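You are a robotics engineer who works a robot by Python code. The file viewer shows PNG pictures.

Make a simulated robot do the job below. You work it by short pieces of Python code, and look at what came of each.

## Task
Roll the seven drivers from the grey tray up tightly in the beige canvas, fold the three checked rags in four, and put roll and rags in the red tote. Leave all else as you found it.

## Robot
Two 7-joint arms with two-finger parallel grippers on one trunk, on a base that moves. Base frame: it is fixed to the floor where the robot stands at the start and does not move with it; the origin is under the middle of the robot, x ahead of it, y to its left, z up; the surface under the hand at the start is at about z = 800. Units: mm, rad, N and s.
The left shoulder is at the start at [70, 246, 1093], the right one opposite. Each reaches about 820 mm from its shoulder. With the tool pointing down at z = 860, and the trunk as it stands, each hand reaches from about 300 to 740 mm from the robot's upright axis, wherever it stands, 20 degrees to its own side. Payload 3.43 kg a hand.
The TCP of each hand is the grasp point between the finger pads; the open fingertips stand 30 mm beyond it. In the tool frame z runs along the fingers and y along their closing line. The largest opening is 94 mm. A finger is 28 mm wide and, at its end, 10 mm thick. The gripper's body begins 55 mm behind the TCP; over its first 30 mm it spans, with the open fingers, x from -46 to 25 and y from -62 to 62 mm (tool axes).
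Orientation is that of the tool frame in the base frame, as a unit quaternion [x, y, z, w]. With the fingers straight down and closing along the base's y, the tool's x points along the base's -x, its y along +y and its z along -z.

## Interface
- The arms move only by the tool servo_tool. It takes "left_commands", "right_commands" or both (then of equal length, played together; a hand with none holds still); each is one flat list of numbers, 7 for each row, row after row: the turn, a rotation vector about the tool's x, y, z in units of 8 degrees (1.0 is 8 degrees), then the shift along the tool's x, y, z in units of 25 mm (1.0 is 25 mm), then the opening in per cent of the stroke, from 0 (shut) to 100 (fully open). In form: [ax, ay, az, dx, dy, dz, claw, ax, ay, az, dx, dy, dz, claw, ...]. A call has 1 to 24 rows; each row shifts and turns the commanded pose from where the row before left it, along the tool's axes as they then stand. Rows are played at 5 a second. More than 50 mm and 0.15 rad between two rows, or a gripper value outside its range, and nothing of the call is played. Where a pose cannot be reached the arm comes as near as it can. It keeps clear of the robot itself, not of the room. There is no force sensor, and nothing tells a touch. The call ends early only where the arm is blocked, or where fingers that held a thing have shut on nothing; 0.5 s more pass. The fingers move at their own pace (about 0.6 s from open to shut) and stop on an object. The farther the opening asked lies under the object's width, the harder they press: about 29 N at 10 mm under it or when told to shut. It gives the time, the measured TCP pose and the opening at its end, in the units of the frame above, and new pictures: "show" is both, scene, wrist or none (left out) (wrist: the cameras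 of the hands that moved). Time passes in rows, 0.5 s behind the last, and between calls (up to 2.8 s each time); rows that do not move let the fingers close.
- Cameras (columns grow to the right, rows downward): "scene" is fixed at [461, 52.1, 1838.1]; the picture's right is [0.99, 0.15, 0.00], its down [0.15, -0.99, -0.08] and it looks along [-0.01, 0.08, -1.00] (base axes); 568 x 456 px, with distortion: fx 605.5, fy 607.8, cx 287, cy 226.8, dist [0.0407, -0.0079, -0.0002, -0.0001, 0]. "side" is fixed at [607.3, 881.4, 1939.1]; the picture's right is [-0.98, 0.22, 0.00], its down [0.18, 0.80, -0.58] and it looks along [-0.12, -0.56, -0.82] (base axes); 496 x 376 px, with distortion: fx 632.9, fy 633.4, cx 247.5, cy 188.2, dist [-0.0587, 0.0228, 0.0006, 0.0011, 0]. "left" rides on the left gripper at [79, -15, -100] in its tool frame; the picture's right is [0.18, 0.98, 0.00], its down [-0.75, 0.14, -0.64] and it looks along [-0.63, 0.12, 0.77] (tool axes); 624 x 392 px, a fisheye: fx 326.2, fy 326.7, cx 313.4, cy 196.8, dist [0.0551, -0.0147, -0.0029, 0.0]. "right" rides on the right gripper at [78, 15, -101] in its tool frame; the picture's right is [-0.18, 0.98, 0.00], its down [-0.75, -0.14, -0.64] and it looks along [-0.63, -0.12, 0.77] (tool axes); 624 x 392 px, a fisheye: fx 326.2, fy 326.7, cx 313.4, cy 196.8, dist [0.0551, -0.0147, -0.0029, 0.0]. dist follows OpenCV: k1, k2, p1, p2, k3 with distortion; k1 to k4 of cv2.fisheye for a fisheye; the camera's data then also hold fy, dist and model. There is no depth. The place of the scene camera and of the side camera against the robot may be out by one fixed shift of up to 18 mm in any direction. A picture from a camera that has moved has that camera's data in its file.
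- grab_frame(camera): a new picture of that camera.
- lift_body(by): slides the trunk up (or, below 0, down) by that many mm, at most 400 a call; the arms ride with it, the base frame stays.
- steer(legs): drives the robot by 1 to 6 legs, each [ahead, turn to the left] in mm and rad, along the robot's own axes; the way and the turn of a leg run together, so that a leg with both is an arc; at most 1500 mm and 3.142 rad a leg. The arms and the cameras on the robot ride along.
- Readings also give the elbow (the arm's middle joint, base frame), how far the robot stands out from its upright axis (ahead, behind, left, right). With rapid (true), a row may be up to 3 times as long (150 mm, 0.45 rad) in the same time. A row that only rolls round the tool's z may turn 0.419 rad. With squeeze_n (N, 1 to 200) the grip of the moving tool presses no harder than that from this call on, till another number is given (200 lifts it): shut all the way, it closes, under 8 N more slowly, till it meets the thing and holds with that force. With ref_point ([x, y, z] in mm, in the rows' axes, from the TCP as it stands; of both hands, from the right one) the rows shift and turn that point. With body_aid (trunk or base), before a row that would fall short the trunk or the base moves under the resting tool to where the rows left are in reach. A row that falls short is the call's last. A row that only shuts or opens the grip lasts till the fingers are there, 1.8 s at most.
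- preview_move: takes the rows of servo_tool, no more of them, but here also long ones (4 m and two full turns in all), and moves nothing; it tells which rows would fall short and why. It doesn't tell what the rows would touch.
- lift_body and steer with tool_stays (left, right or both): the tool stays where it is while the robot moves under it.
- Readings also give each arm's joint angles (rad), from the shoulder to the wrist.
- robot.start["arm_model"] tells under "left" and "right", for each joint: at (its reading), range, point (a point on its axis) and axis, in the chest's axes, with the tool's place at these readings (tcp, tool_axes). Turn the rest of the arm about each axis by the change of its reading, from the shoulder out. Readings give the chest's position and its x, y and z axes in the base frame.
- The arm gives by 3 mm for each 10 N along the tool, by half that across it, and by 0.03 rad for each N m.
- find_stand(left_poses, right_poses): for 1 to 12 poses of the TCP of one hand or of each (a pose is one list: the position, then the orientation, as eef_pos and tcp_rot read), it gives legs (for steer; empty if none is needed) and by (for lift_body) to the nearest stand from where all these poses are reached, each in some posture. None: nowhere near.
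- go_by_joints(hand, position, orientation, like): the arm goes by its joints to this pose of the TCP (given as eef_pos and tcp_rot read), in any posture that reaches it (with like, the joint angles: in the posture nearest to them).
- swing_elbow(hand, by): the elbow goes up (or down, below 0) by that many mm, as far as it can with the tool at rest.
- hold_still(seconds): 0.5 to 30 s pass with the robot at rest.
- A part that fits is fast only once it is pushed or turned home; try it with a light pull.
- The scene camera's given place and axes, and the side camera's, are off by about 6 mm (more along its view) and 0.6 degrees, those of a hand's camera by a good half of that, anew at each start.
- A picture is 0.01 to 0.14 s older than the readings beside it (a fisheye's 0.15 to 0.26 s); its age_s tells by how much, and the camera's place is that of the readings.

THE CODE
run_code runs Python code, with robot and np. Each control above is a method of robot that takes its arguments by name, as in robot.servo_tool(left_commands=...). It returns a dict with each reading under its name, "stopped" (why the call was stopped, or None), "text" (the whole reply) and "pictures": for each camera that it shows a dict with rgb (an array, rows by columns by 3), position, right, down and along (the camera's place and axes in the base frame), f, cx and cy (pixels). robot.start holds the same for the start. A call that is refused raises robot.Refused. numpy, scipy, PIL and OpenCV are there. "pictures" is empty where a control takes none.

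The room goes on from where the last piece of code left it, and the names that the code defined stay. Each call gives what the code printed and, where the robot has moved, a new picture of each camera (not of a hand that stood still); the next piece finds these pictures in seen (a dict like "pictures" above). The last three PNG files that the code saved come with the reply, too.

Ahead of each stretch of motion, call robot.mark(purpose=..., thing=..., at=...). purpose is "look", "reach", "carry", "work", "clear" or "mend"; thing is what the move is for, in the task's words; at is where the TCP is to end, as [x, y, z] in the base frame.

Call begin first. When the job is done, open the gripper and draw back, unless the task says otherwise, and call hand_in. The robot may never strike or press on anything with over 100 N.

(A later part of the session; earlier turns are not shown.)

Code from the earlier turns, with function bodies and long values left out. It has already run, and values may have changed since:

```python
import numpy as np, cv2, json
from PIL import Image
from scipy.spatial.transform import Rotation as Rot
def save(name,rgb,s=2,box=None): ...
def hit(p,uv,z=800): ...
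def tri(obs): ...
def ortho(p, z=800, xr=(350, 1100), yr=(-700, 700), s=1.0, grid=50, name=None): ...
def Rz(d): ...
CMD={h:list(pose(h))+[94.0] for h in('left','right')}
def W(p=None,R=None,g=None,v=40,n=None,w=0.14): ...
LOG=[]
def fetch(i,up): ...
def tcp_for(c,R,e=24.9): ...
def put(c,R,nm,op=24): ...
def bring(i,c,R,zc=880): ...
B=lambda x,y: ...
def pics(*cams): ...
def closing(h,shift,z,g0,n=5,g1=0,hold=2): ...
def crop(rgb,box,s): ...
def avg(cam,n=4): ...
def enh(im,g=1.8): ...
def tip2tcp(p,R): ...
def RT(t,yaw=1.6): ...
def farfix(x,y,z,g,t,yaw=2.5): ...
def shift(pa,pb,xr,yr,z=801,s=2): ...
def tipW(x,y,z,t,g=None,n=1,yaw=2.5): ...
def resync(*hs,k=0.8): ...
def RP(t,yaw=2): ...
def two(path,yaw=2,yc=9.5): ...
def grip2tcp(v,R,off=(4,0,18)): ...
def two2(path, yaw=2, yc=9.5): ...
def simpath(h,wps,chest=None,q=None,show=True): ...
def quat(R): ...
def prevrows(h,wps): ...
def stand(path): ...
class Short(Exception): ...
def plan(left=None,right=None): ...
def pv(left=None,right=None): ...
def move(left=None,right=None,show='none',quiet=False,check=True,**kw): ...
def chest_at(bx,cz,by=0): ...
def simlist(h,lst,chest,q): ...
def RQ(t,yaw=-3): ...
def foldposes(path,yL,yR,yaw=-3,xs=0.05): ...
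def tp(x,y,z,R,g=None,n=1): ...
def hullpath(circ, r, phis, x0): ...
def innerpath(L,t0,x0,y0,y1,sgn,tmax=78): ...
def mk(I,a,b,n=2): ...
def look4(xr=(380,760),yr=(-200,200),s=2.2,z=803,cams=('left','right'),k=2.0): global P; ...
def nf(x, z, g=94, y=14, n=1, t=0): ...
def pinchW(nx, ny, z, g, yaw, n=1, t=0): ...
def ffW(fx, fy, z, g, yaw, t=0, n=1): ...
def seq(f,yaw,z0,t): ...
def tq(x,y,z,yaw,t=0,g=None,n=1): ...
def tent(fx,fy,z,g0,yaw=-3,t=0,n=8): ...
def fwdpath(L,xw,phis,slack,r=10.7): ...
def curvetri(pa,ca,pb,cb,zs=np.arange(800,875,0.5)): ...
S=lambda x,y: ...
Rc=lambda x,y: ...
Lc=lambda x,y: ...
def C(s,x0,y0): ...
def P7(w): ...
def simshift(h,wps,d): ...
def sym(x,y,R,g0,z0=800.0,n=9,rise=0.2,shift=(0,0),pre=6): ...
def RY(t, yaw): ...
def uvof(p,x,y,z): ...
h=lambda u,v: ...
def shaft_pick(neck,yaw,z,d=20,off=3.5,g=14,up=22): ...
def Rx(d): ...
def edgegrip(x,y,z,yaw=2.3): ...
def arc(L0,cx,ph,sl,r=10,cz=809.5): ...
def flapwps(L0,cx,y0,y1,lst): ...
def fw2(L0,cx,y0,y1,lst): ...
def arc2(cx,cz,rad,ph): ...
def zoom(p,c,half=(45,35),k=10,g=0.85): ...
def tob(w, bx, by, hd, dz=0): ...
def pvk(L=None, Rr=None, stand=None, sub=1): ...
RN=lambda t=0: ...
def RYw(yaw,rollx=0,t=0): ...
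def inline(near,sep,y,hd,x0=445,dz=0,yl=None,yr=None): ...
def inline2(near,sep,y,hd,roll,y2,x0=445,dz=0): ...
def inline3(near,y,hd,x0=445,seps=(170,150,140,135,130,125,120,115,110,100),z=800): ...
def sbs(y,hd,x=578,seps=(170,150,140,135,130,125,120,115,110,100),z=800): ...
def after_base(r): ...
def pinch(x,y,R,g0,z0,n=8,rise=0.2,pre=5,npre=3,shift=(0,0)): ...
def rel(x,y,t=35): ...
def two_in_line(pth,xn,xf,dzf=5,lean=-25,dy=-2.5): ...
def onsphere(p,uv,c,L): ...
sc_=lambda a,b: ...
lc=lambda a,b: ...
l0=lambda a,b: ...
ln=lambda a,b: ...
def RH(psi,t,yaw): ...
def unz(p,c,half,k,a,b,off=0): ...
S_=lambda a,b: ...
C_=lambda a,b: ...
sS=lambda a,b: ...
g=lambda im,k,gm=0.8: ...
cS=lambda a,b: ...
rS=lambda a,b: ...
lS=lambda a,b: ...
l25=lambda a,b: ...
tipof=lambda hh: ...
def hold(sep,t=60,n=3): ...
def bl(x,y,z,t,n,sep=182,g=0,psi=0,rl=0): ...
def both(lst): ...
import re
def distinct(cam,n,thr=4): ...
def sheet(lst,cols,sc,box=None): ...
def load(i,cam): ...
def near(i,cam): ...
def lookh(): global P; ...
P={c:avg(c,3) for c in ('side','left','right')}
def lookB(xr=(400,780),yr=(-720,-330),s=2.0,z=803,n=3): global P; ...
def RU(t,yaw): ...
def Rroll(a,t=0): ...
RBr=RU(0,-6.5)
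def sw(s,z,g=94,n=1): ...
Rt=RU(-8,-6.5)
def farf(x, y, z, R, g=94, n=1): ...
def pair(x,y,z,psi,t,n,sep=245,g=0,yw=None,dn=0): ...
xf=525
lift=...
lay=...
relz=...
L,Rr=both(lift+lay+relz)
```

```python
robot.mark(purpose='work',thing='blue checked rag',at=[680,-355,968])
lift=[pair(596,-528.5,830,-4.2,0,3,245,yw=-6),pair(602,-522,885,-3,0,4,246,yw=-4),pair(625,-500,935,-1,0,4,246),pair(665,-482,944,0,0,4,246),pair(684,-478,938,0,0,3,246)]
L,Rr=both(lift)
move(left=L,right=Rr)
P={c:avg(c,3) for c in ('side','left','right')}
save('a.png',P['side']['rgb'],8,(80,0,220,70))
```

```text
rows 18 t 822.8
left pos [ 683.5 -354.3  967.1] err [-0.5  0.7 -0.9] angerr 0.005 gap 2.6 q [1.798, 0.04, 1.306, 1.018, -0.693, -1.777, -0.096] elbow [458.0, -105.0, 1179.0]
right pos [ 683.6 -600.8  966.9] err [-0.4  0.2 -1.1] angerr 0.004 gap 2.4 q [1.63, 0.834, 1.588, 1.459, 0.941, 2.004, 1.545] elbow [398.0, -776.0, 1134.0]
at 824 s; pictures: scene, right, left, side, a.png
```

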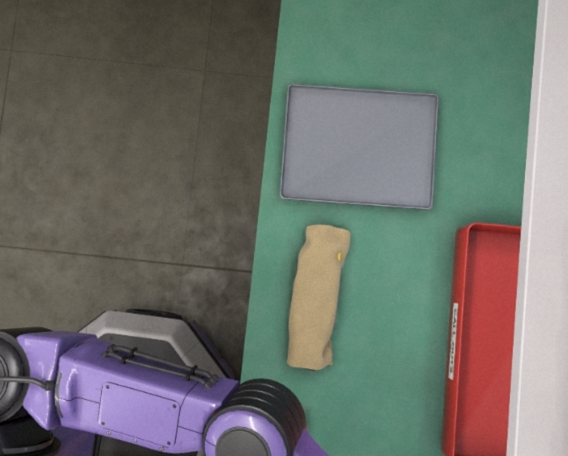

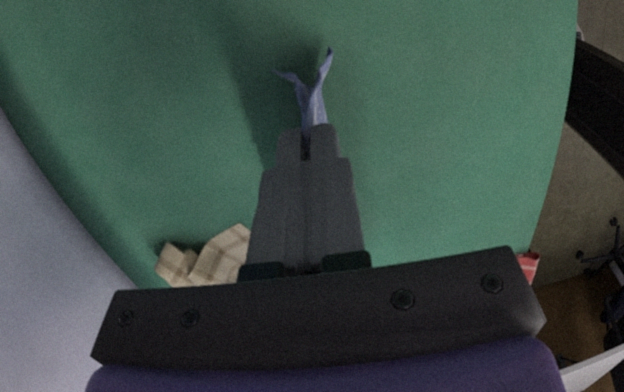

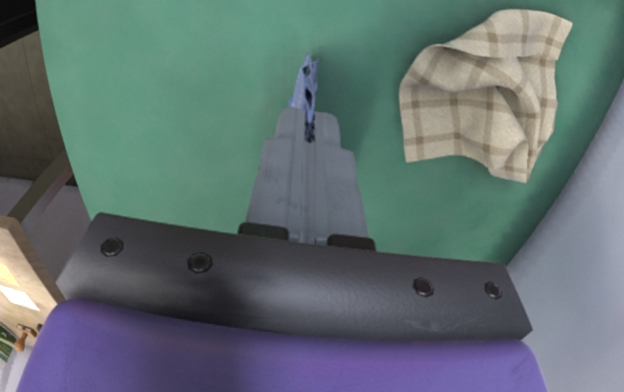

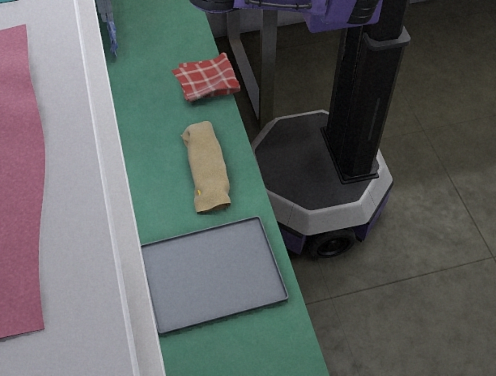

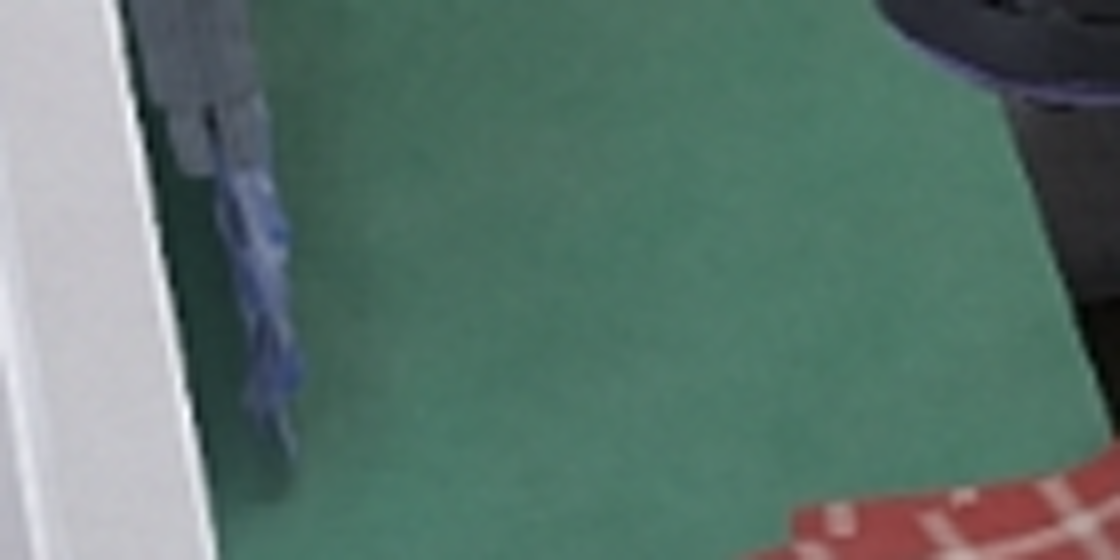

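```python
CR1=avg('left',6)
xf=532
robot.mark(purpose='work',thing='blue checked rag',at=[519,-355,839])
lay=[pair(662,-478,924,0,3,3,246),pair(634,-478,902,0,8,3,246),pair(604,-478,869,0,14,3,246),pair(574,-478,838,0,20,3,246),pair(547,-478,819,0,25,3,246),pair(xf,-478,812,0,27,2,246)]
L,Rr=both(lay)
move(left=L,right=Rr)
lookB((480,720),(-650,-310),2.2)
```

```text
rows 17 t 828.2
left pos [ 518.3 -354.6  838.3] err [-0.1  0.4 -0.4] angerr 0.004 gap 2.6 q [1.869, 0.133, 1.011, 2.009, -1.632, -1.337, 0.82] elbow [455.0, -74.0, 1191.0]
right pos [ 518.9 -600.5  837.9] err [ 0.5  0.5 -0.8] angerr 0.005 gap 2.4 q [1.218, 1.436, 1.499, 2.423, 0.398, 1.321, 2.398] elbow [246.0, -866.1, 1096.0]
at 828 s; pictures: scene, right, left, side, c.png
```

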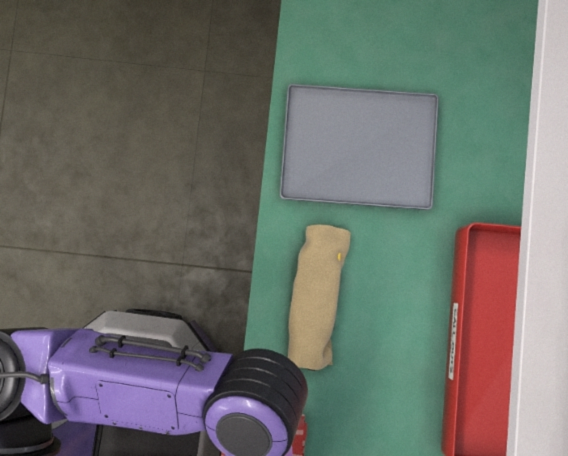

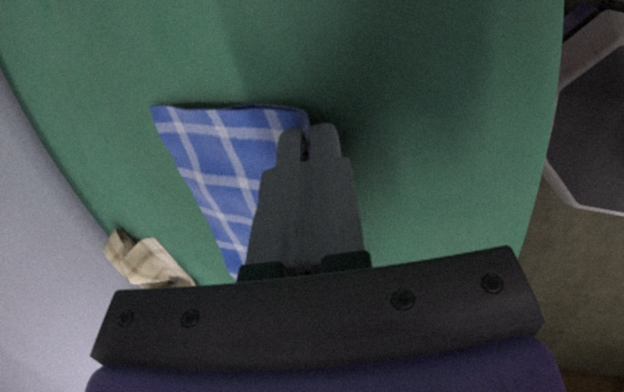

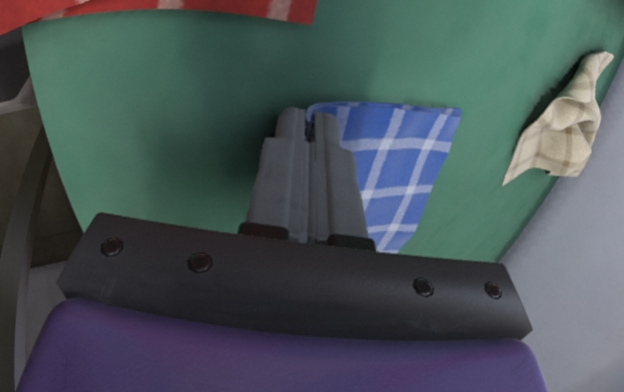

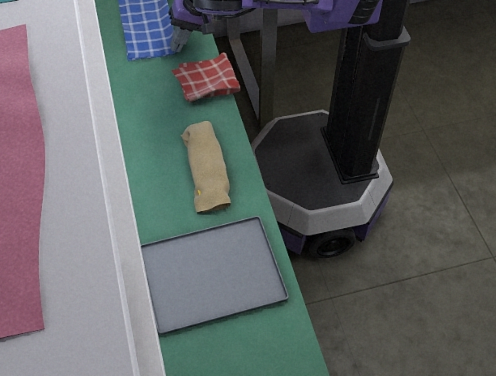

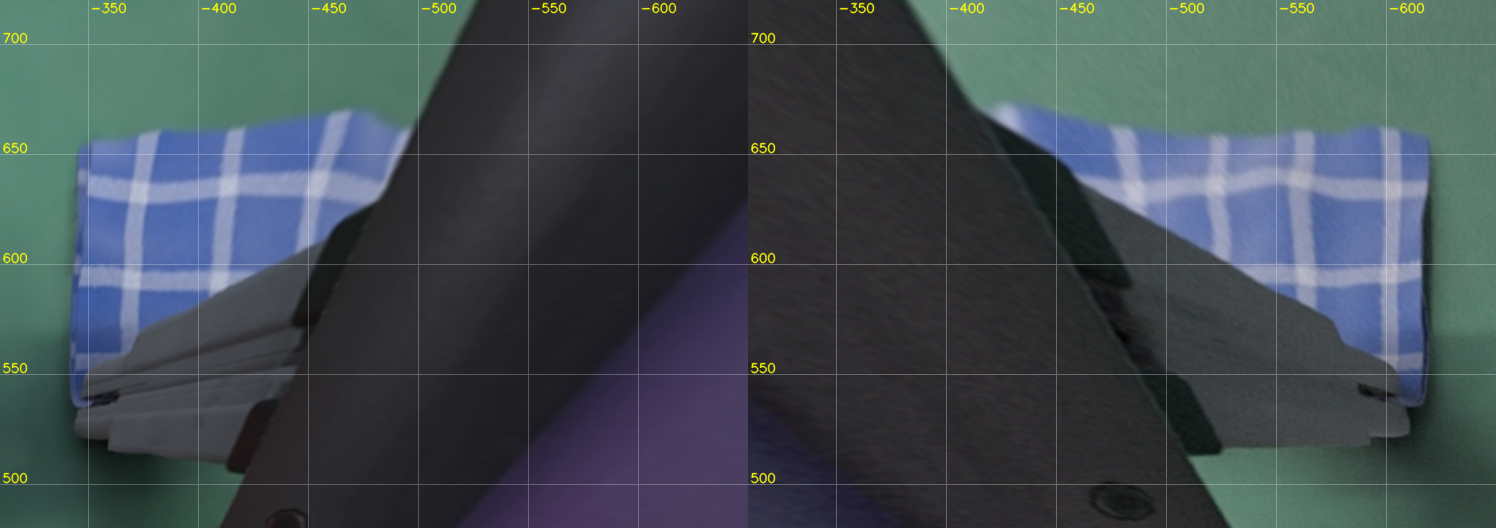

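```python
for i,t in enumerate(LOG):
    if 'other' in t or 'meet' in t or 'short' in t:
        print(i,t[:900].replace('\n',' | '));print('prev:',LOG[i-1][:500].replace('\n',' | '));print('next:',LOG[i+1][:500].replace('\n',' | '));print()
```

```text
67 t: 126.4 | left_eef_pos: [485.6, 64.7, 901.1] | left_tcp_rot: [0.239, 0.96, 0.051, 0.133] | left_finger_gap: 42.9 | left_joint angles: [2.374, -0.188, 0.611, 2.279, -1.67, -0.559, 1.977] | left_elbow: [425.0, 175.0, 1398.0] | right_eef_pos: [482.5, -155.8, 899.8] | right_tcp_rot: [-0.018, 0.979, 0.003, 0.205] | right_finger_gap: 42.9 | right_joint angles: [2.203, 0.374, 0.45, 2.508, 0.452, 0.977, -1.079] | right_elbow: [449.0, -340.0, 1353.0] | right hand out of reach, approached as far as the arm can: row 4 (row 4: joint 4 at its end (1 is at the shoulder); short by 10.0 mm and 0.017 rad) | left joints allow a turn about the tool's z of: [0.873, -1.047] | right joints allow a turn about the tool's z of: [5.934, -1.745] | trunk travel left (down, up): [-793.0, 47.0] | robot x, y, heading: [141.5, -0.8, 0.004] | stands out: [380.0, 270.0, 310.0, 410.0] | chest position: [141.9, 0.1, 1212.6] | chest axes: [[1.0, 0.0001, -0.0
prev: t: 124.9 | left_eef_pos: [491.5, 95.6, 903.9] | left_tcp_rot: [-0.016, 0.991, 0.002, 0.132] | left_finger_gap: 42.9 | left_joint angles: [2.388, -0.089, 0.525, 2.337, -1.801, -0.503, 2.485] | left_elbow: [427.0, 206.0, 1404.0] | right_eef_pos: [494.7, -84.8, 905.1] | right_tcp_rot: [-0.019, 0.991, 0.003, 0.13] | right_finger_gap: 42.9 | right_joint angles: [2.152, 0.244, 0.677, 2.314, 0.97, 0.89, -1.332] | right_elbow: [463.0, -298.0, 1349.0] | left joints allow a turn about the tool's z of: [0.698, -0.524] | right joi
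next: t: 128.6 | left_eef_pos: [481.9, 1.0, 870.1] | left_tcp_rot: [0.636, 0.74, 0.166, 0.14] | left_finger_gap: 37.0 | left_joint angles: [2.073, -0.244, 0.763, 2.103, -1.658, -1.033, 1.283] | left_elbow: [464.0, 157.0, 1326.0] | right_eef_pos: [482.3, -155.4, 899.9] | right_tcp_rot: [-0.018, 0.979, 0.002, 0.205] | right_finger_gap: 42.9 | right_joint angles: [2.204, 0.374, 0.45, 2.508, 0.457, 0.977, -1.08] | right_elbow: [449.0, -340.0, 1353.0] | left joints allow a turn about the tool's z of: [2.443, -1.745] | trunk trave

217 t: 628.3 | left_eef_pos: [435.9, -267.1, 855.5] | left_tcp_rot: [0.0, 1.0, -0.001, -0.002] | left_finger_gap: 48.0 | left_joint angles: [1.485, -0.23, 1.152, 1.208, -1.114, -1.377, 2.143] | left_elbow: [463.0, 42.0, 1175.0] | left hand out of reach, approached as far as the arm can: row 3 (row 3: the arm would meet the other arm; short by 8.0 mm and 0.0 rad) | right_eef_pos: [553.8, -274.2, 847.5] | right_tcp_rot: [1.0, 0.003, -0.001, 0.0] | right_finger_gap: 48.3 | right_joint angles: [1.684, 0.387, 0.899, 1.466, 1.47, 1.129, 0.356] | right_elbow: [318.1, -424.0, 1224.0] | left joints allow a turn about the tool's z of: [5.236, -0.873] | right joints allow a turn about the tool's z of: [0.873, -3.316] | trunk travel left (down, up): [-791.0, 49.0] | robot x, y, heading: [88.8, 2.8, -0.306] | stands out: [630.0, 270.0, 310.0, 410.0] | chest position: [89.0, -0.0, 1210.9] | chest axes: [[0.9526, -0.3042, 0.0], [0.3042, 0.95
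prev: t: 626.8 | left_eef_pos: [438.3, -262.2, 887.6] | left_tcp_rot: [0.0, 1.0, -0.001, -0.002] | left_finger_gap: 45.0 | left_joint angles: [1.555, -0.188, 1.187, 1.286, -1.068, -1.417, 2.175] | left_elbow: [472.0, 51.0, 1196.0] | right_eef_pos: [560.6, -273.0, 886.9] | right_tcp_rot: [1.0, -0.001, -0.001, 0.0] | right_finger_gap: 44.3 | right_joint angles: [1.611, 0.482, 1.131, 1.494, 1.258, 1.365, 0.297] | right_elbow: [304.0, -443.0, 1210.0] | left joints allow a turn about the tool's z of: [5.236, -1.047] | right joint
next: t: 633.7 | left_eef_pos: [427.1, -269.8, 831.9] | left_tcp_rot: [-0.003, 1.0, 0.001, 0.004] | left_finger_gap: 7.4 | left_joint angles: [1.431, -0.272, 1.115, 1.154, -1.154, -1.346, 2.145] | left_elbow: [454.0, 33.0, 1161.0] | right_eef_pos: [556.2, -273.4, 832.2] | right_tcp_rot: [1.0, -0.002, 0.003, 0.001] | right_finger_gap: 2.4 | right_joint angles: [1.642, 0.368, 0.897, 1.424, 1.459, 1.101, 0.37] | right_elbow: [322.0, -419.0, 1213.0] | left joints allow a turn about the tool's z of: [5.236, -0.873] | right joints
at 828 s; pictures: none, as the robot has not moved
```

```python
for i in range(218,232):
    t=LOG[i];o=[]
    for hh in('left','right'):
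        m=re.search(hh+r'_eef_pos: (\[.*?\])',t)
        if m:
            p=np.array(eval(m.group(1)));R=Rot.from_quat(eval(re.search(hh+r'_tcp_rot: (\[.*?\])',t).group(1))).as_matrix()
            o.append((hh,np.round(p+30*R[:,2],1).tolist(),np.round(R[:,2],2).tolist(),re.search(hh+r'_finger_gap: ([\d.]+)',t).group(1)))
    print(i,t.split('\n')[0],o)
```

```text
218 t: 633.7 [('left', [427.3, -269.7, 801.9], [0.01, 0.0, -1.0], '7.4'), ('right', [556.4, -273.5, 802.2], [0.01, -0.0, -1.0], '2.4')]
219 t: 643.0 [('left', [427.2, -269.6, 801.9], [0.01, 0.0, -1.0], '7.2'), ('right', [549.6, -272.9, 806.9], [-0.42, 0.0, -0.91], '6.6')]
220 t: 645.6 [('left', [394.2, -312.3, 941.3], [0.0, -0.27, -0.96], '2.2'), ('right', [515.5, -314.7, 946.0], [-0.42, -0.25, -0.87], '3.0')]
221 t: 653.2 [('left', [393.9, -135.5, 849.5], [0.01, -0.08, -1.0], '23.0'), ('right', [516.6, -137.9, 854.5], [-0.42, -0.08, -0.91], '21.8')]
222 t: 657.2 [('left', [787.0, 440.8, 908.7], [0.42, 0.0, -0.91], '47.0'), ('right', [479.6, -290.1, 933.6], [0.14, -0.0, -0.99], '45.8')]
223 t: 658.7 [('left', [812.4, 508.4, 904.1], [0.43, 0.0, -0.9], '47.0'), ('right', [479.1, -290.6, 933.5], [0.14, -0.0, -0.99], '45.8')]
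224 t: 660.7 [('left', [757.0, 368.4, 857.3], [0.31, 0.0, -0.95], '47.0'), ('right', [479.1, -290.4, 933.6], [0.14, -0.0, -0.99], '45.8')]
225 t: 663.7 [('left', [765.8, 371.9, 830.7], [0.01, 0.01, -1.0], '35.0'), ('right', [479.2, -290.4, 933.5], [0.14, -0.0, -0.99], '45.8')]
226 t: 667.3 [('left', [769.4, 378.0, 805.4], [0.26, -0.0, -0.97], '0.0'), ('right', [479.2, -290.5, 933.5], [0.14, -0.0, -0.99], '45.8')]
227 t: 668.8 [('left', [762.6, 380.9, 822.5], [0.26, -0.0, -0.97], '49.9'), ('right', [479.2, -290.4, 933.5], [0.14, -0.0, -0.99], '45.8')]
228 t: 675.7 [('left', [786.6, 392.7, 802.8], [0.01, 0.0, -1.0], '2.1'), ('right', [478.4, -290.9, 933.7], [0.14, -0.0, -0.99], '45.8')]
229 t: 678.9 [('left', [680.8, 395.1, 1112.7], [0.74, -0.16, -0.66], '2.1'), ('right', [479.3, -289.9, 933.6], [0.14, -0.0, -0.99], '45.8')]
230 t: 682.3 [('left', [571.3, 9.3, 1204.4], [0.47, -0.47, -0.75], '2.1'), ('right', [479.2, -290.2, 933.5], [0.14, -0.0, -0.99], '45.8')]
231 t: 690.9 [('left', [571.8, 9.1, 1314.6], [0.48, -0.47, -0.74], '2.1'), ('right', [489.9, -75.8, 964.1], [0.87, 0.15, 0.48], '36.6')]
at 828 s; pictures: none, as the robot has not moved
```

```python
relz=[pair(xf+2,-478,811,0,27,1,246,9),pair(xf-5,-478,811,0,27,2,246,14),pair(xf-20,-478,814,0,25,2,246,20),pair(xf-20,-478,842,0,18,2,246,30)]
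L,Rr=both(relz)
RLn=Rroll(180,12);RRf=Rroll(0,-25)
L+=[tp(515,-390,872,Rroll(130,14),42,6),tp(528,-470,862,Rroll(172,12),48,6),tp(531,-481,850,RLn,48,2)]
Rr+=[tp(590,-580,880,Rroll(-50,-2),42,6),tp(650,-495,868,Rroll(-8,-22),48,6),tp(655,-481,852,RRf,48,2)]
print(pv(L,Rr));q=simpath('left',L[-4:]);q=simpath('right',Rr[-4:])
```

```text
every row is in reach
left [ 503. -355.  871.] err 0.0 0.000 [ 1.92  0.2   1.1   2.02 -1.38 -1.34  0.65] elbow [ 449.  -58. 1207.] wrist [ 444. -355. 1051.]
left [ 508. -390.  901.] err 0.1 0.000 [ 2.    0.1   1.14  1.88 -1.15 -1.32  1.22] elbow [ 443.  -87. 1230.] wrist [ 462. -390. 1085.]
left [ 522. -470.  891.] err 0.1 0.000 [ 1.99 -0.2   1.1   1.54 -0.97 -1.27  1.83] elbow [ 435. -171. 1222.] wrist [ 482. -470. 1077.]
left [ 525. -481.  879.] err 0.1 0.000 [ 1.97 -0.25  1.08  1.48 -0.96 -1.25  1.95] elbow [ 433. -185. 1215.] wrist [ 485. -481. 1065.]
right [ 503. -601.  871.] err 0.0 0.000 [1.32 1.45 1.57 2.44 0.63 1.51 2.21] elbow [ 246. -867. 1105.] wrist [ 444. -601. 1051.]
right [ 591. -580.  910.] err 0.0 0.000 [1.55 1.03 1.54 1.88 0.97 1.88 1.13] elbow [ 358. -814. 1116.] wrist [ 598. -580. 1100.]
right [ 661. -495.  896.] err 0.0 0.000 [1.6  0.44 1.36 1.11 1.19 2.12 0.08] elbow [ 455. -678. 1123.] wrist [ 732. -495. 1072.]
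right [ 668. -481.  879.] err 0.0 0.000 [ 1.57  0.33  1.33  0.95  1.22  2.15 -0.13] elbow [ 463. -648. 1114.] wrist [ 748. -481. 1051.]
at 828 s; pictures: scene, side
```

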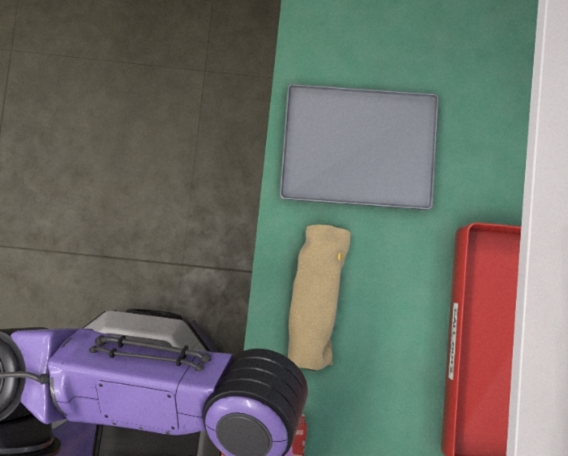

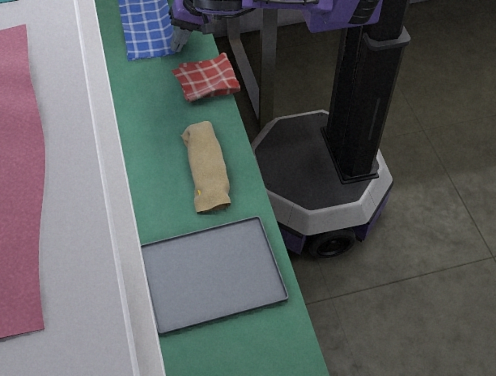

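```python
RLn=Rroll(180,15)
L[-2]=tp(528,-470,862,Rroll(172,15),48,6);L[-1]=tp(531,-481,850,RLn,48,2)
robot.mark(purpose='reach',thing='blue checked rag',at=[523,-481,879])
move(left=L,right=Rr);resync('left','right',k=1)
lookB((480,720),(-650,-310),2.2)
```

```text
rows 21 t 833.1
left pos [ 522.8 -481.   877.8] err [-0.4  0.  -1.2] angerr 0.005 gap 48.2 q [1.991, -0.258, 1.065, 1.518, -1.031, -1.216, 2.011] elbow [429.0, -188.0, 1220.0]
right pos [ 667.5 -480.3  879.2] err [-0.2  0.7  0. ] angerr 0.003 gap 48.8 q [1.562, 0.333, 1.342, 0.955, 1.199, 2.155, -0.133] elbow [463.0, -648.0, 1112.0]
at 833 s; pictures: scene, right, left, side, c.png
```

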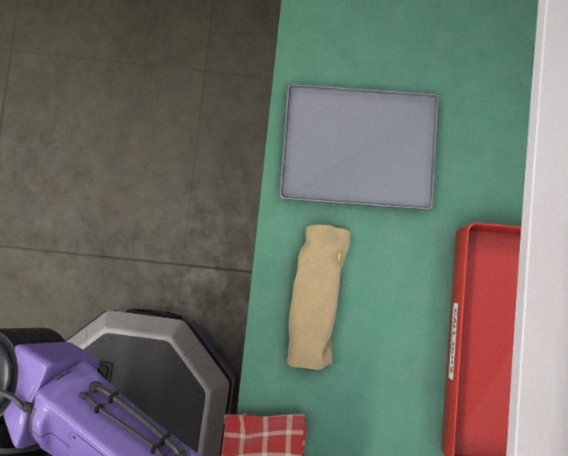

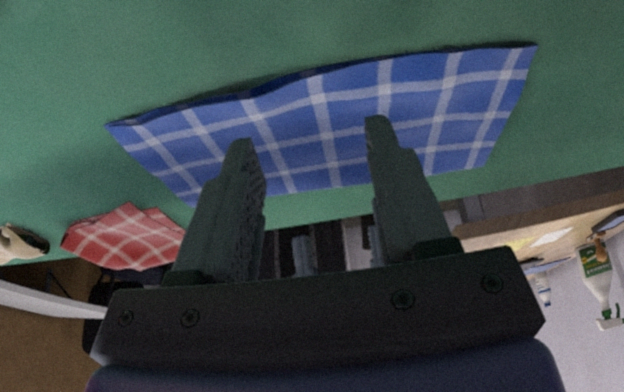

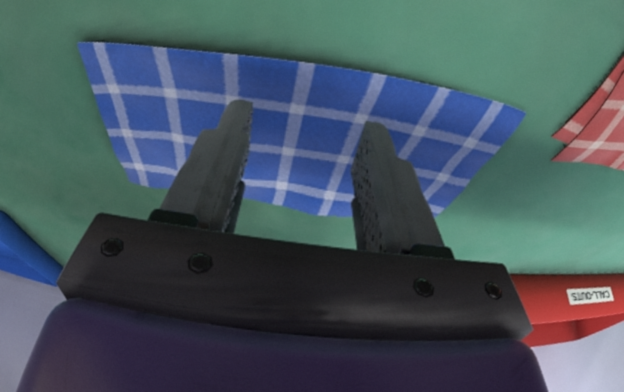

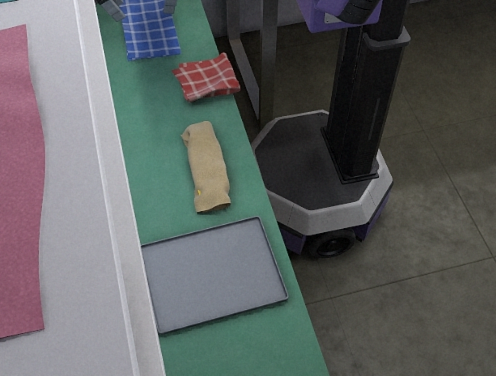

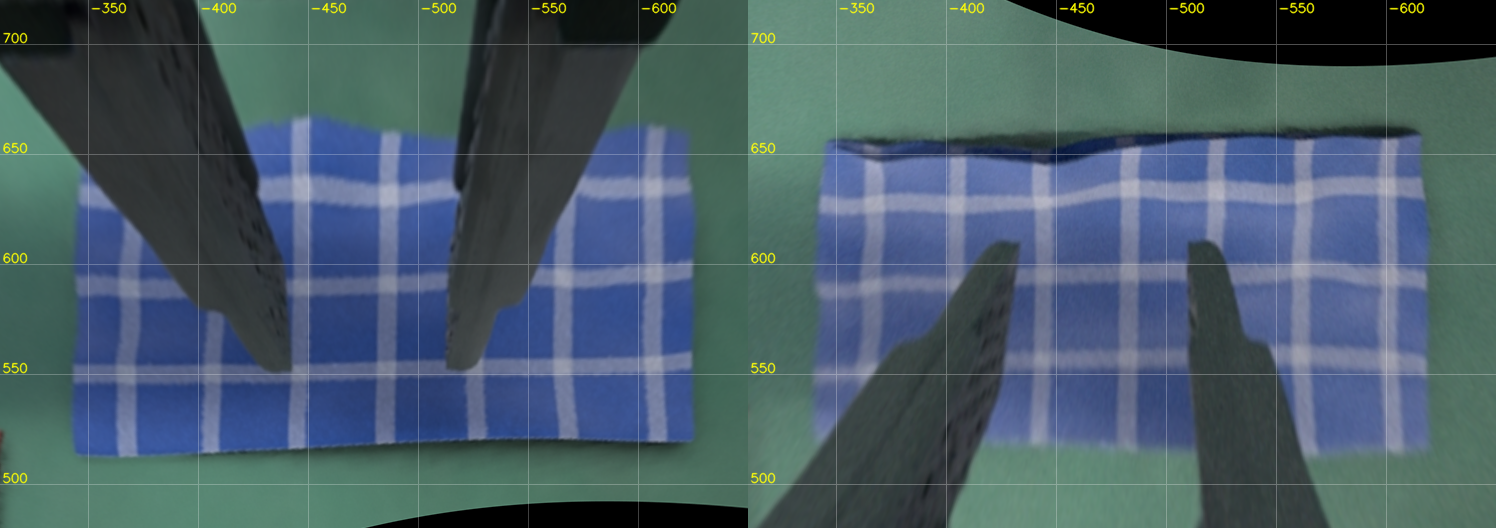

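```python
P['right']=avg('right',10);P['left']=avg('left',6)
save('a.png',g(P['right']['rgb'],1,0.6),6,(190,40,440,130))
for uv in [(247,97),(247,91),(313,76),(313,72),(385,60),(385,58)]: print(uv,np.round(hit(P['right'],np.array([uv],float),802),1),np.round(hit(P['right'],np.array([uv],float),808),1))
print(P['right']['position'],P['left']['position'])
print(tri([(P['left'],np.array([[325,216.]])),(P['right'],np.array([[247,98.]]))]),tri([(P['left'],np.array([[279,206.]])),(P['right'],np.array([[313,76.]]))]))
```

```text
(247, 97) [ 645.9 -443.9  802. ] [ 651.9 -446.2  808. ]
(247, 91) [ 650.6 -445.5  802. ] [ 656.4 -447.7  808. ]
(313, 76) [ 651.9 -483.6  802. ] [ 657.6 -484.1  808. ]
(313, 72) [ 654.9 -484.1  802. ] [ 660.5 -484.6  808. ]
(385, 60) [ 655.4 -523.3  802. ] [ 661. -522.  808.]
(385, 58) [ 656.9 -523.3  802. ] [ 662.4 -522.   808. ]
[ 777.72134855 -494.61271475  934.38290679] [ 423.65734841 -489.92815783  957.0455359 ]
(array([ 653.96812689, -446.50006537,  811.02018731]), [0.5, 0.5]) (array([ 656.30885984, -484.77121215,  806.56870532]), [0.7, 0.7])
at 833 s; pictures: a.png
```

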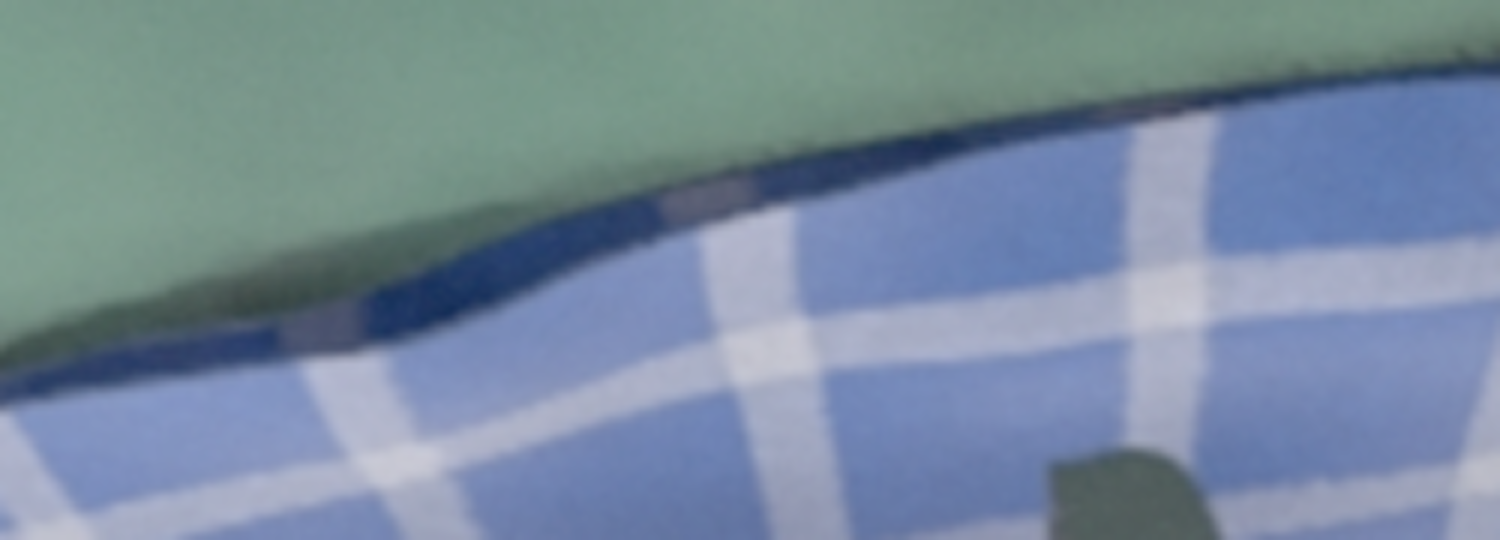

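```python
robot.mark(purpose='work',thing='blue checked rag',at=[652,-481,838])
ym=-481.5
L=[tp(536,ym,815,RLn,48,3),tp(536,ym,805,RLn,48,2),tp(536,ym,804,RLn,48,1)]
Rr=[tp(640,ym,820,RRf,48,3),tp(636,ym,809,RRf,48,2),tp(636,ym,806.0,RRf,48,2),tp(621,ym,806.0,RRf,48,5),tp(622,ym,814,RRf,48,2),tp(639,ym,813,RRf,48,2)]
move(left=L,right=Rr)
P['right']=avg('right',5);P['left']=avg('left',3)
save('a.png',g(P['right']['rgb'],1,0.6),5,(190,70,440,200))
Image.fromarray(g(ortho(P['right'],802,(600,680),(-560,-400),6,grid=10),1,0.6)).save('c.png')
```

```text
rows 16 t 837.6
left pos [ 528.3 -481.8  833.8] err [ 0.1 -0.3  0.8] angerr 0.004 gap 48.2 q [1.899, -0.307, 0.993, 1.452, -1.101, -1.161, 2.002] elbow [434.0, -200.0, 1193.0]
right pos [ 652.3 -481.6  838.4] err [ 0.6 -0.1 -1.8] angerr 0.004 gap 48.0 q [1.484, 0.375, 1.363, 1.028, 1.204, 2.053, -0.047] elbow [459.0, -660.0, 1091.0]
at 838 s; pictures: scene, right, left, side, a.png, c.png
```

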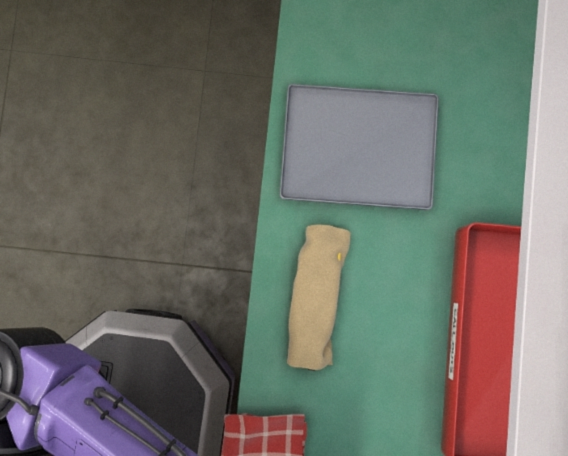

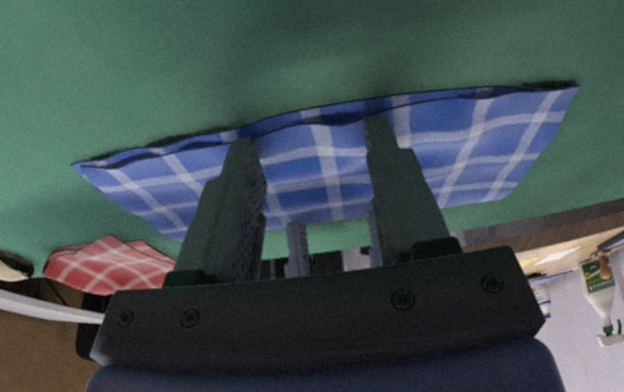

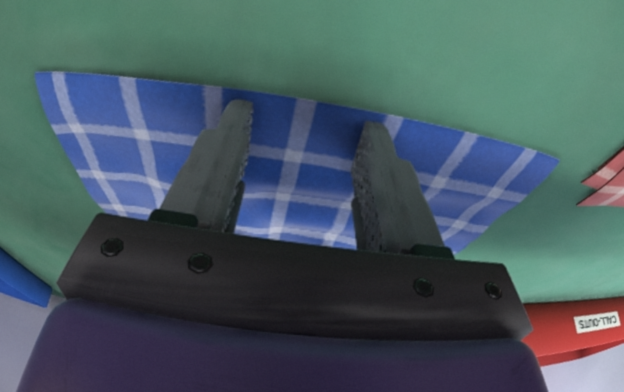

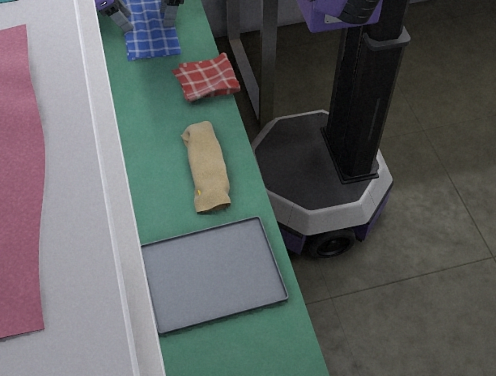

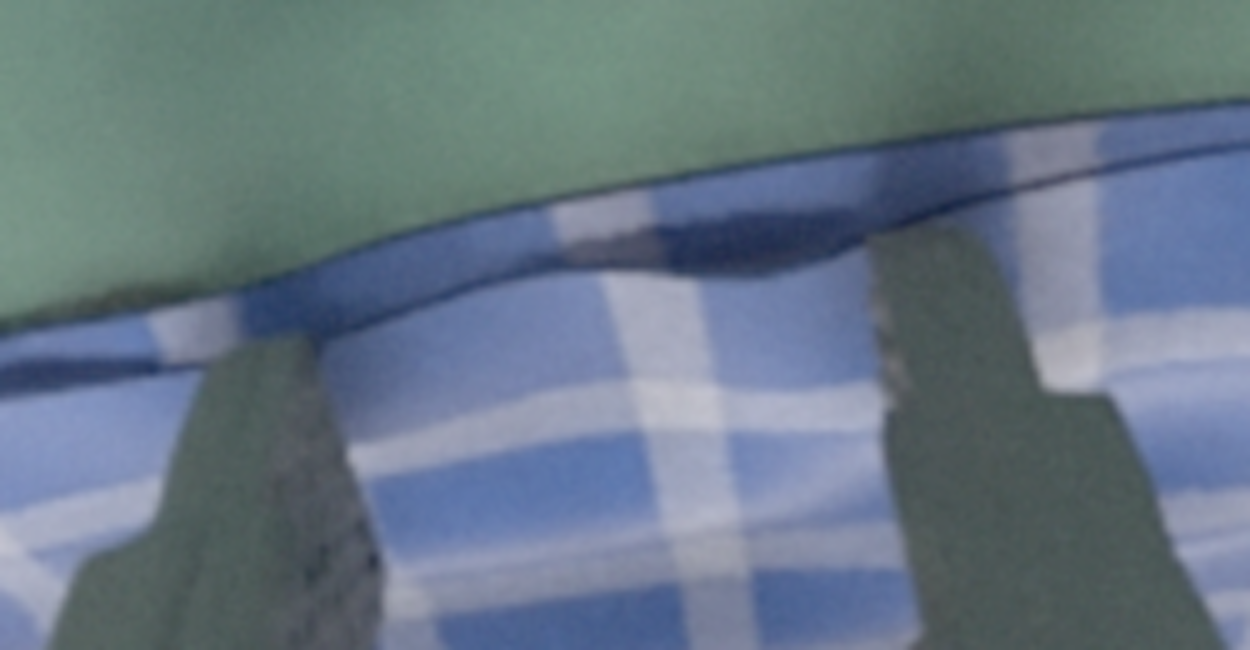

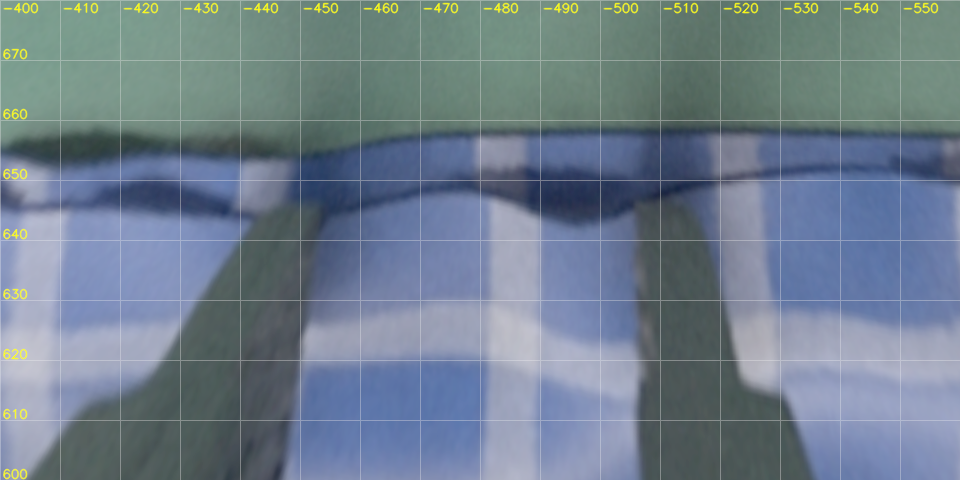

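```python
resync('right',k=0.6)
robot.mark(purpose='reach',thing='blue checked rag',at=[654,-481,832])
L=pinch(536,ym,RLn,48,802.8,n=8,rise=0.25,pre=1.2,npre=2)
Rr=pinch(641.5,ym,RRf,48,803.6,n=8,rise=0.2,pre=5,npre=2)
move(left=L,right=Rr)
P['right']=avg('right',4);P['left']=avg('left',4)
Image.fromarray(np.vstack([g(P['right']['rgb'][50:230,60:580],1,0.7),g(P['left']['rgb'][50:230,40:560],1,0.7)])).resize((1456,1008),Image.BICUBIC).save('c.png')
```

```text
STOPPED stopped in row 7 (right hand): the held thing left the tool; the commanded pose is now the measured one
t: 845.8
left_eef_pos: [527.2, -482.1, 833.8]
left_tcp_rot: [-0.003, 0.992, -0.002, 0.13]
left_finger_gap: 30.6
left_joint angles: [1.85, -0.274, 1.035, 1.456, -1.148, -1.21, 2.028]
left_elbow: [440.0, -191.0, 1182.0]
right_eef_pos: [654.3, -480.6, 834.3]
right_tcp_rot: [0.976, 0.0, -0.216, 0.001]
right_finger_gap: 28.8
right_joint angles: [1.478, 0.354, 1.356, 0.995, 1.203, 2.051, -0.056]
right_elbow: [460.0, -654.0, 1089.0]
left joints allow a turn about the tool's z of: [5.061, -1.047]
right joints allow a turn about the tool's z of: [3.142, -2.967]
trunk travel left (down, up): [-702.0, 138.0]
robot x, y, heading: [105.2, -339.7, 0.013]
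stands out: [690.0, 270.0, 310.0, 390.0]
chest position: [105.5, -338.9, 1121.4]
chest axes: [[0.9999, 0.013, 0.0006], [-0.013, 0.9999, 0.0], [-0.0006, 0.0, 1.0]]
stopped in row 7 (right hand): the held thing left the tool; the commanded pose is now the measured one
Traceback (most recent call last):
  File "code356", line 5, in <module>
    move(left=L,right=Rr)
    ~~~~^^^^^^^^^^^^^^^^^
  File "code65", line 31, in move
    raise Short('stopped')
Short: stopped
at 846 s; pictures: scene, right, left, side
```

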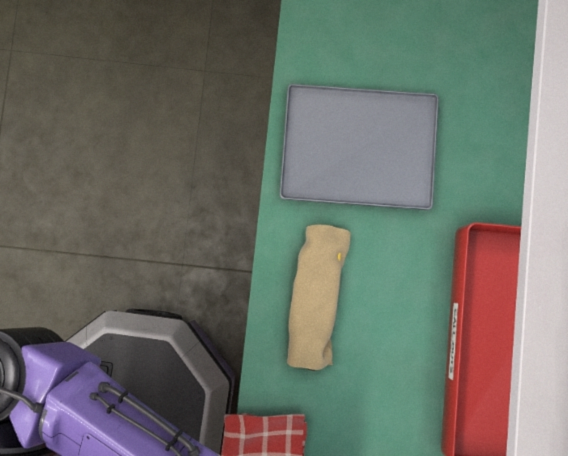

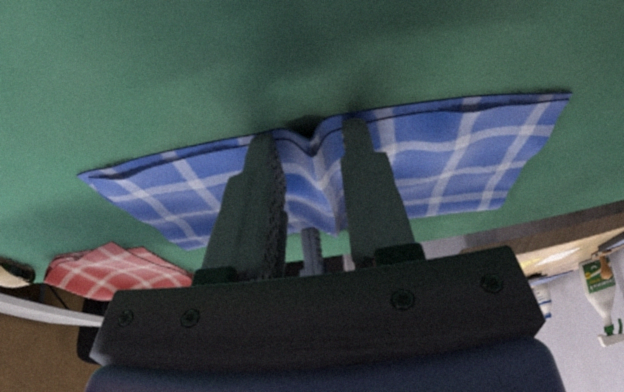

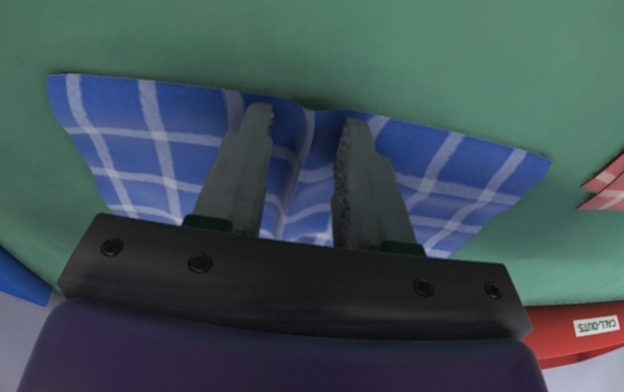

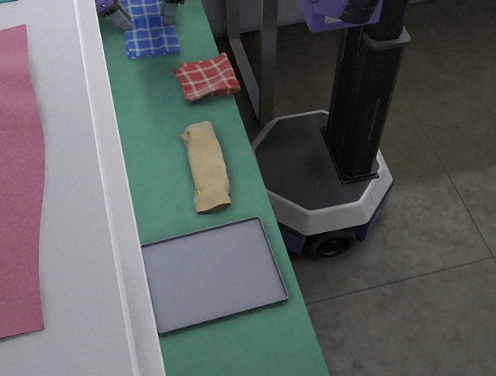

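```python
print(tipof('left'),tipof('right'),CMD['left'][2],CMD['right'][2])
L=[tp(535.5,ym,z,RLn,g_,1) for z,g_ in [(803.6,28),(803.5,22),(803.7,16),(804,10),(804.2,5),(804.5,0),(804.8,0),(804.8,0)]]
Rr=[tp(641.5,ym+0.5,z,RRf,g_,1) for z,g_ in [(805.6,27),(805.5,22),(805.6,16),(805.8,10),(806,5),(806.3,0),(806.6,0),(806.6,0)]]
move(left=L,right=Rr)
P['right']=avg('right',4);P['left']=avg('left',4)
Image.fromarray(np.vstack([g(P['right']['rgb'][50:230,60:580],1,0.7),g(P['left']['rgb'][50:230,40:560],1,0.7)])).resize((1456,1008),Image.BICUBIC).save('c.png')
```

```text
[ 534.93040739 -482.19554665  804.81325005] [ 641.6413308  -480.65860495  807.1015688 ] 30.6 28.8
STOPPED stopped in row 5 (right hand): the held thing left the tool; the commanded pose is now the measured one
t: 848.5
left_eef_pos: [527.7, -481.9, 834.0]
left_tcp_rot: [-0.003, 0.991, 0.001, 0.131]
left_finger_gap: 4.6
left_joint angles: [1.855, -0.281, 1.031, 1.454, -1.141, -1.213, 2.028]
left_elbow: [439.0, -193.0, 1183.0]
right_eef_pos: [654.5, -481.2, 834.5]
right_tcp_rot: [0.977, 0.001, -0.215, -0.001]
right_finger_gap: 5.3
right_joint angles: [1.478, 0.363, 1.36, 1.005, 1.204, 2.046, -0.052]
right_elbow: [459.0, -656.0, 1089.0]
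left joints allow a turn about the tool's z of: [5.061, -1.047]
right joints allow a turn about the tool's z of: [3.142, -2.967]
trunk travel left (down, up): [-702.0, 138.0]
robot x, y, heading: [105.2, -339.7, 0.013]
stands out: [690.0, 270.0, 310.0, 400.0]
chest position: [106.1, -339.1, 1121.5]
chest axes: [[0.9999, 0.0129, 0.0], [-0.0129, 0.9999, 0.0002], [0.0, -0.0002, 1.0]]
stopped in row 5 (right hand): the held thing left the tool; the commanded pose is now the measured one
Traceback (most recent call last):
  File "code357", line 4, in <module>
    move(left=L,right=Rr)
    ~~~~^^^^^^^^^^^^^^^^^
  File "code65", line 31, in move
    raise Short('stopped')
Short: stopped
at 849 s; pictures: scene, right, left, side
```

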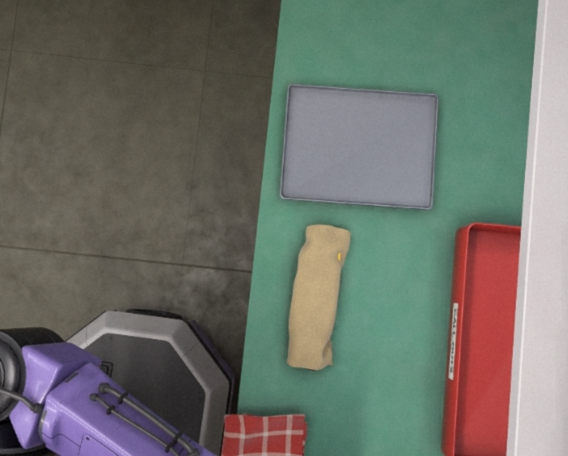

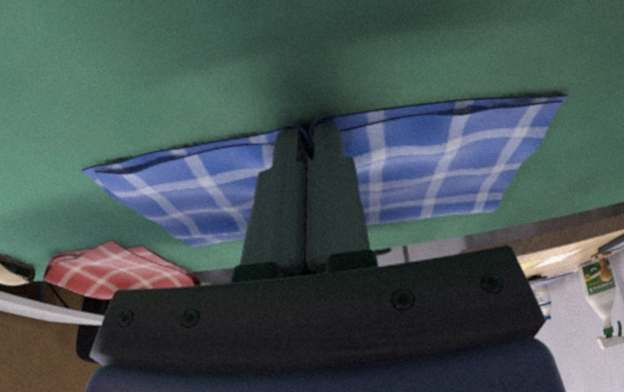

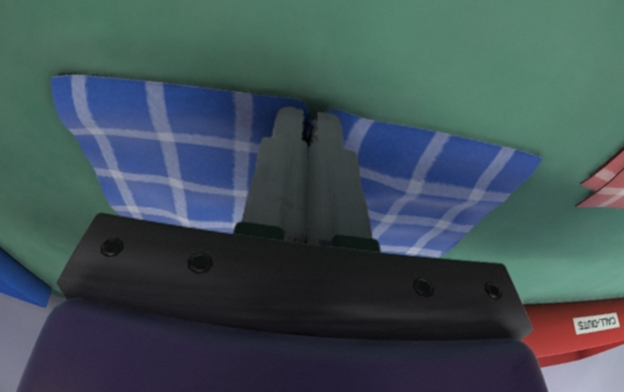

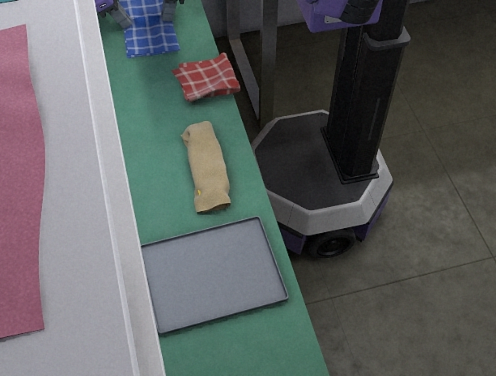

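```python
P={c:avg(c,5) for c in ('side','left','right','scene')}
xr,yr=(360,680),(-520,-140)
Image.fromarray(np.hstack([ortho(P['side'],806,xr,yr,2.0,grid=50),g(ortho(P['left'],806,xr,yr,2.0,grid=50),1,0.8)])).save('c.png')
Image.fromarray(np.hstack([ortho(P['scene'],815,xr,yr,2.0,grid=50),g(ortho(P['right'],806,xr,yr,2.0,grid=50),1,0.8)])).save('b.png')
def inl(xn,y,z,ro,g,n,tn=15,tf=-25,d=106,dz=2.2,psi=0):
    M=Rz(psi);v=M@np.array([d,0,0])
    return tp(xn,y,z,M@Rx(ro)@Rroll(180,tn),g,n),tp(xn+v[0],y+v[1],z+dz,M@Rx(ro)@Rroll(0,tf),g,n)
print(np.round((Rx(30)@Rroll(180,0))[:,2],2))
pth=[inl(535.5,-482,806,0,0,2),inl(533,-478,850,0,0,3,14),inl(520,-450,930,3,0,4,12),inl(470,-330,975,8,0,5,8),inl(420,-185,972,12,0,6,5),inl(412,-160,958,14,0,3,5),
 inl(412,-180,940,16,0,2,5),inl(412,-215,900,22,0,3,5),inl(412,-255,860,28,0,3,5),inl(412,-285,838,33,0,3,5),inl(412,-300,829,35,0,2,5)]
L,Rr=both(pth);print(pv(L,Rr));q=simpath('left',L);q=simpath('right',Rr)
```

```text
[ 0.    0.5  -0.87]
every row is in reach
left [ 528. -482.  835.] err 0.0 0.000 [ 1.86 -0.28  1.03  1.46 -1.14 -1.21  2.02] elbow [ 439. -192. 1184.] wrist [ 479. -482. 1019.]
left [ 526. -478.  879.] err 0.0 0.000 [ 1.94 -0.22  1.1   1.51 -1.04 -1.27  2.  ] elbow [ 436. -179. 1210.] wrist [ 480. -478. 1063.]
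left [ 514. -452.  959.] err 0.0 0.000 [ 2.11 -0.11  1.2   1.61 -0.82 -1.45  1.98] elbow [ 424. -149. 1258.] wrist [ 474. -461. 1145.]
left [ 466. -334. 1004.] err 0.0 0.000 [ 2.29  0.24  1.21  2.02 -0.66 -1.56  2.01] elbow [ 395.  -48. 1304.] wrist [ 439. -360. 1191.]
left [ 417. -191. 1001.] err 0.0 0.000 [ 2.45  0.72  1.06  2.44 -0.65 -1.67  1.97] elbow [ 332.   80. 1293.] wrist [ 401. -231. 1186.]
left [ 409. -167.  987.] err 0.0 0.000 [ 2.46  0.78  0.99  2.5  -0.71 -1.7   1.98] elbow [ 325.   95. 1285.] wrist [ 393. -213. 1171.]
left [ 409. -188.  969.] err 0.0 0.000 [ 2.39  0.63  1.01  2.46 -0.75 -1.64  2.04] elbow [ 352.   61. 1293.] wrist [ 393. -240. 1151.]
left [ 409. -226.  928.] err 0.0 0.000 [ 2.27  0.33  1.01  2.34 -0.79 -1.59  2.16] elbow [ 398.  -19. 1292.] wrist [ 393. -297. 1103.]
left [ 409. -269.  886.] err 0.0 0.000 [ 2.16  0.04  1.    2.15 -0.76 -1.6   2.24] elbow [ 424. -102. 1269.] wrist [ 393. -358. 1053.]
left [ 409. -301.  863.] err 0.0 0.000 [ 2.09 -0.16  0.98  1.98 -0.69 -1.65  2.27] elbow [ 427. -158. 1248.] wrist [ 393. -404. 1022.]
left [ 409. -317.  853.] err 0.0 0.000 [ 2.06 -0.24  0.97  1.89 -0.65 -1.69  2.28] elbow [ 425. -181. 1236.] wrist [ 393. -426. 1009.]
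right [ 654. -482.  835.] err 0.0 0.000 [ 1.48  0.36  1.36  1.    1.2   2.05 -0.06] elbow [ 459. -656. 1090.] wrist [ 734. -482. 1008.]
right [ 652. -478.  879.] err 0.2 0.000 [ 1.56  0.39  1.36  1.07  1.21  2.13 -0.05] elbow [ 459. -664. 1113.] wrist [ 732. -478. 1052.]
right [ 639. -451.  959.] err 0.0 0.000 [ 1.69  0.41  1.41  1.17  1.25  2.24 -0.03] elbow [ 456. -669. 1149.] wrist [ 719. -460. 1131.]
right [ 589. -334. 1004.] err 0.0 0.000 [1.66 0.25 1.59 1.24 1.32 2.18 0.27] elbow [ 466. -624. 1149.] wrist [ 669. -358. 1175.]
right [ 539. -191. 1001.] err 0.0 0.000 [ 1.59 -0.1   1.69  1.06  1.33  2.04  0.49] elbow [ 463. -522. 1132.] wrist [ 619. -226. 1169.]
right [ 531. -167.  987.] err 0.3 0.000 [ 1.55 -0.16  1.71  1.02  1.32  1.98  0.52] elbow [ 459. -506. 1120.] wrist [ 611. -208. 1154.]
right [ 531. -187.  968.] err 0.0 0.000 [ 1.49 -0.05  1.72  1.16  1.32  1.92  0.55] elbow [ 465. -536. 1103.] wrist [ 611. -235. 1134.]
right [ 531. -225.  927.] err 0.0 0.000 [1.35 0.13 1.75 1.36 1.31 1.79 0.56] elbow [ 464. -591. 1063.] wrist [ 611. -290. 1087.]
right [ 531. -268.  886.] err 0.0 0.000 [1.22 0.31 1.77 1.49 1.33 1.68 0.5 ] elbow [ 449. -643. 1029.] wrist [ 611. -349. 1038.]
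right [ 531. -300.  863.] err 0.0 0.000 [1.13 0.44 1.8  1.56 1.36 1.61 0.41] elbow [ 432. -677. 1010.] wrist [ 611. -394. 1007.]
right [ 531. -316.  853.] err 0.0 0.000 [1.09 0.49 1.81 1.59 1.38 1.59 0.36] elbow [ 423. -692. 1004.] wrist [ 611. -414.  995.]
at 849 s; pictures: scene, side, c.png, b.png
```

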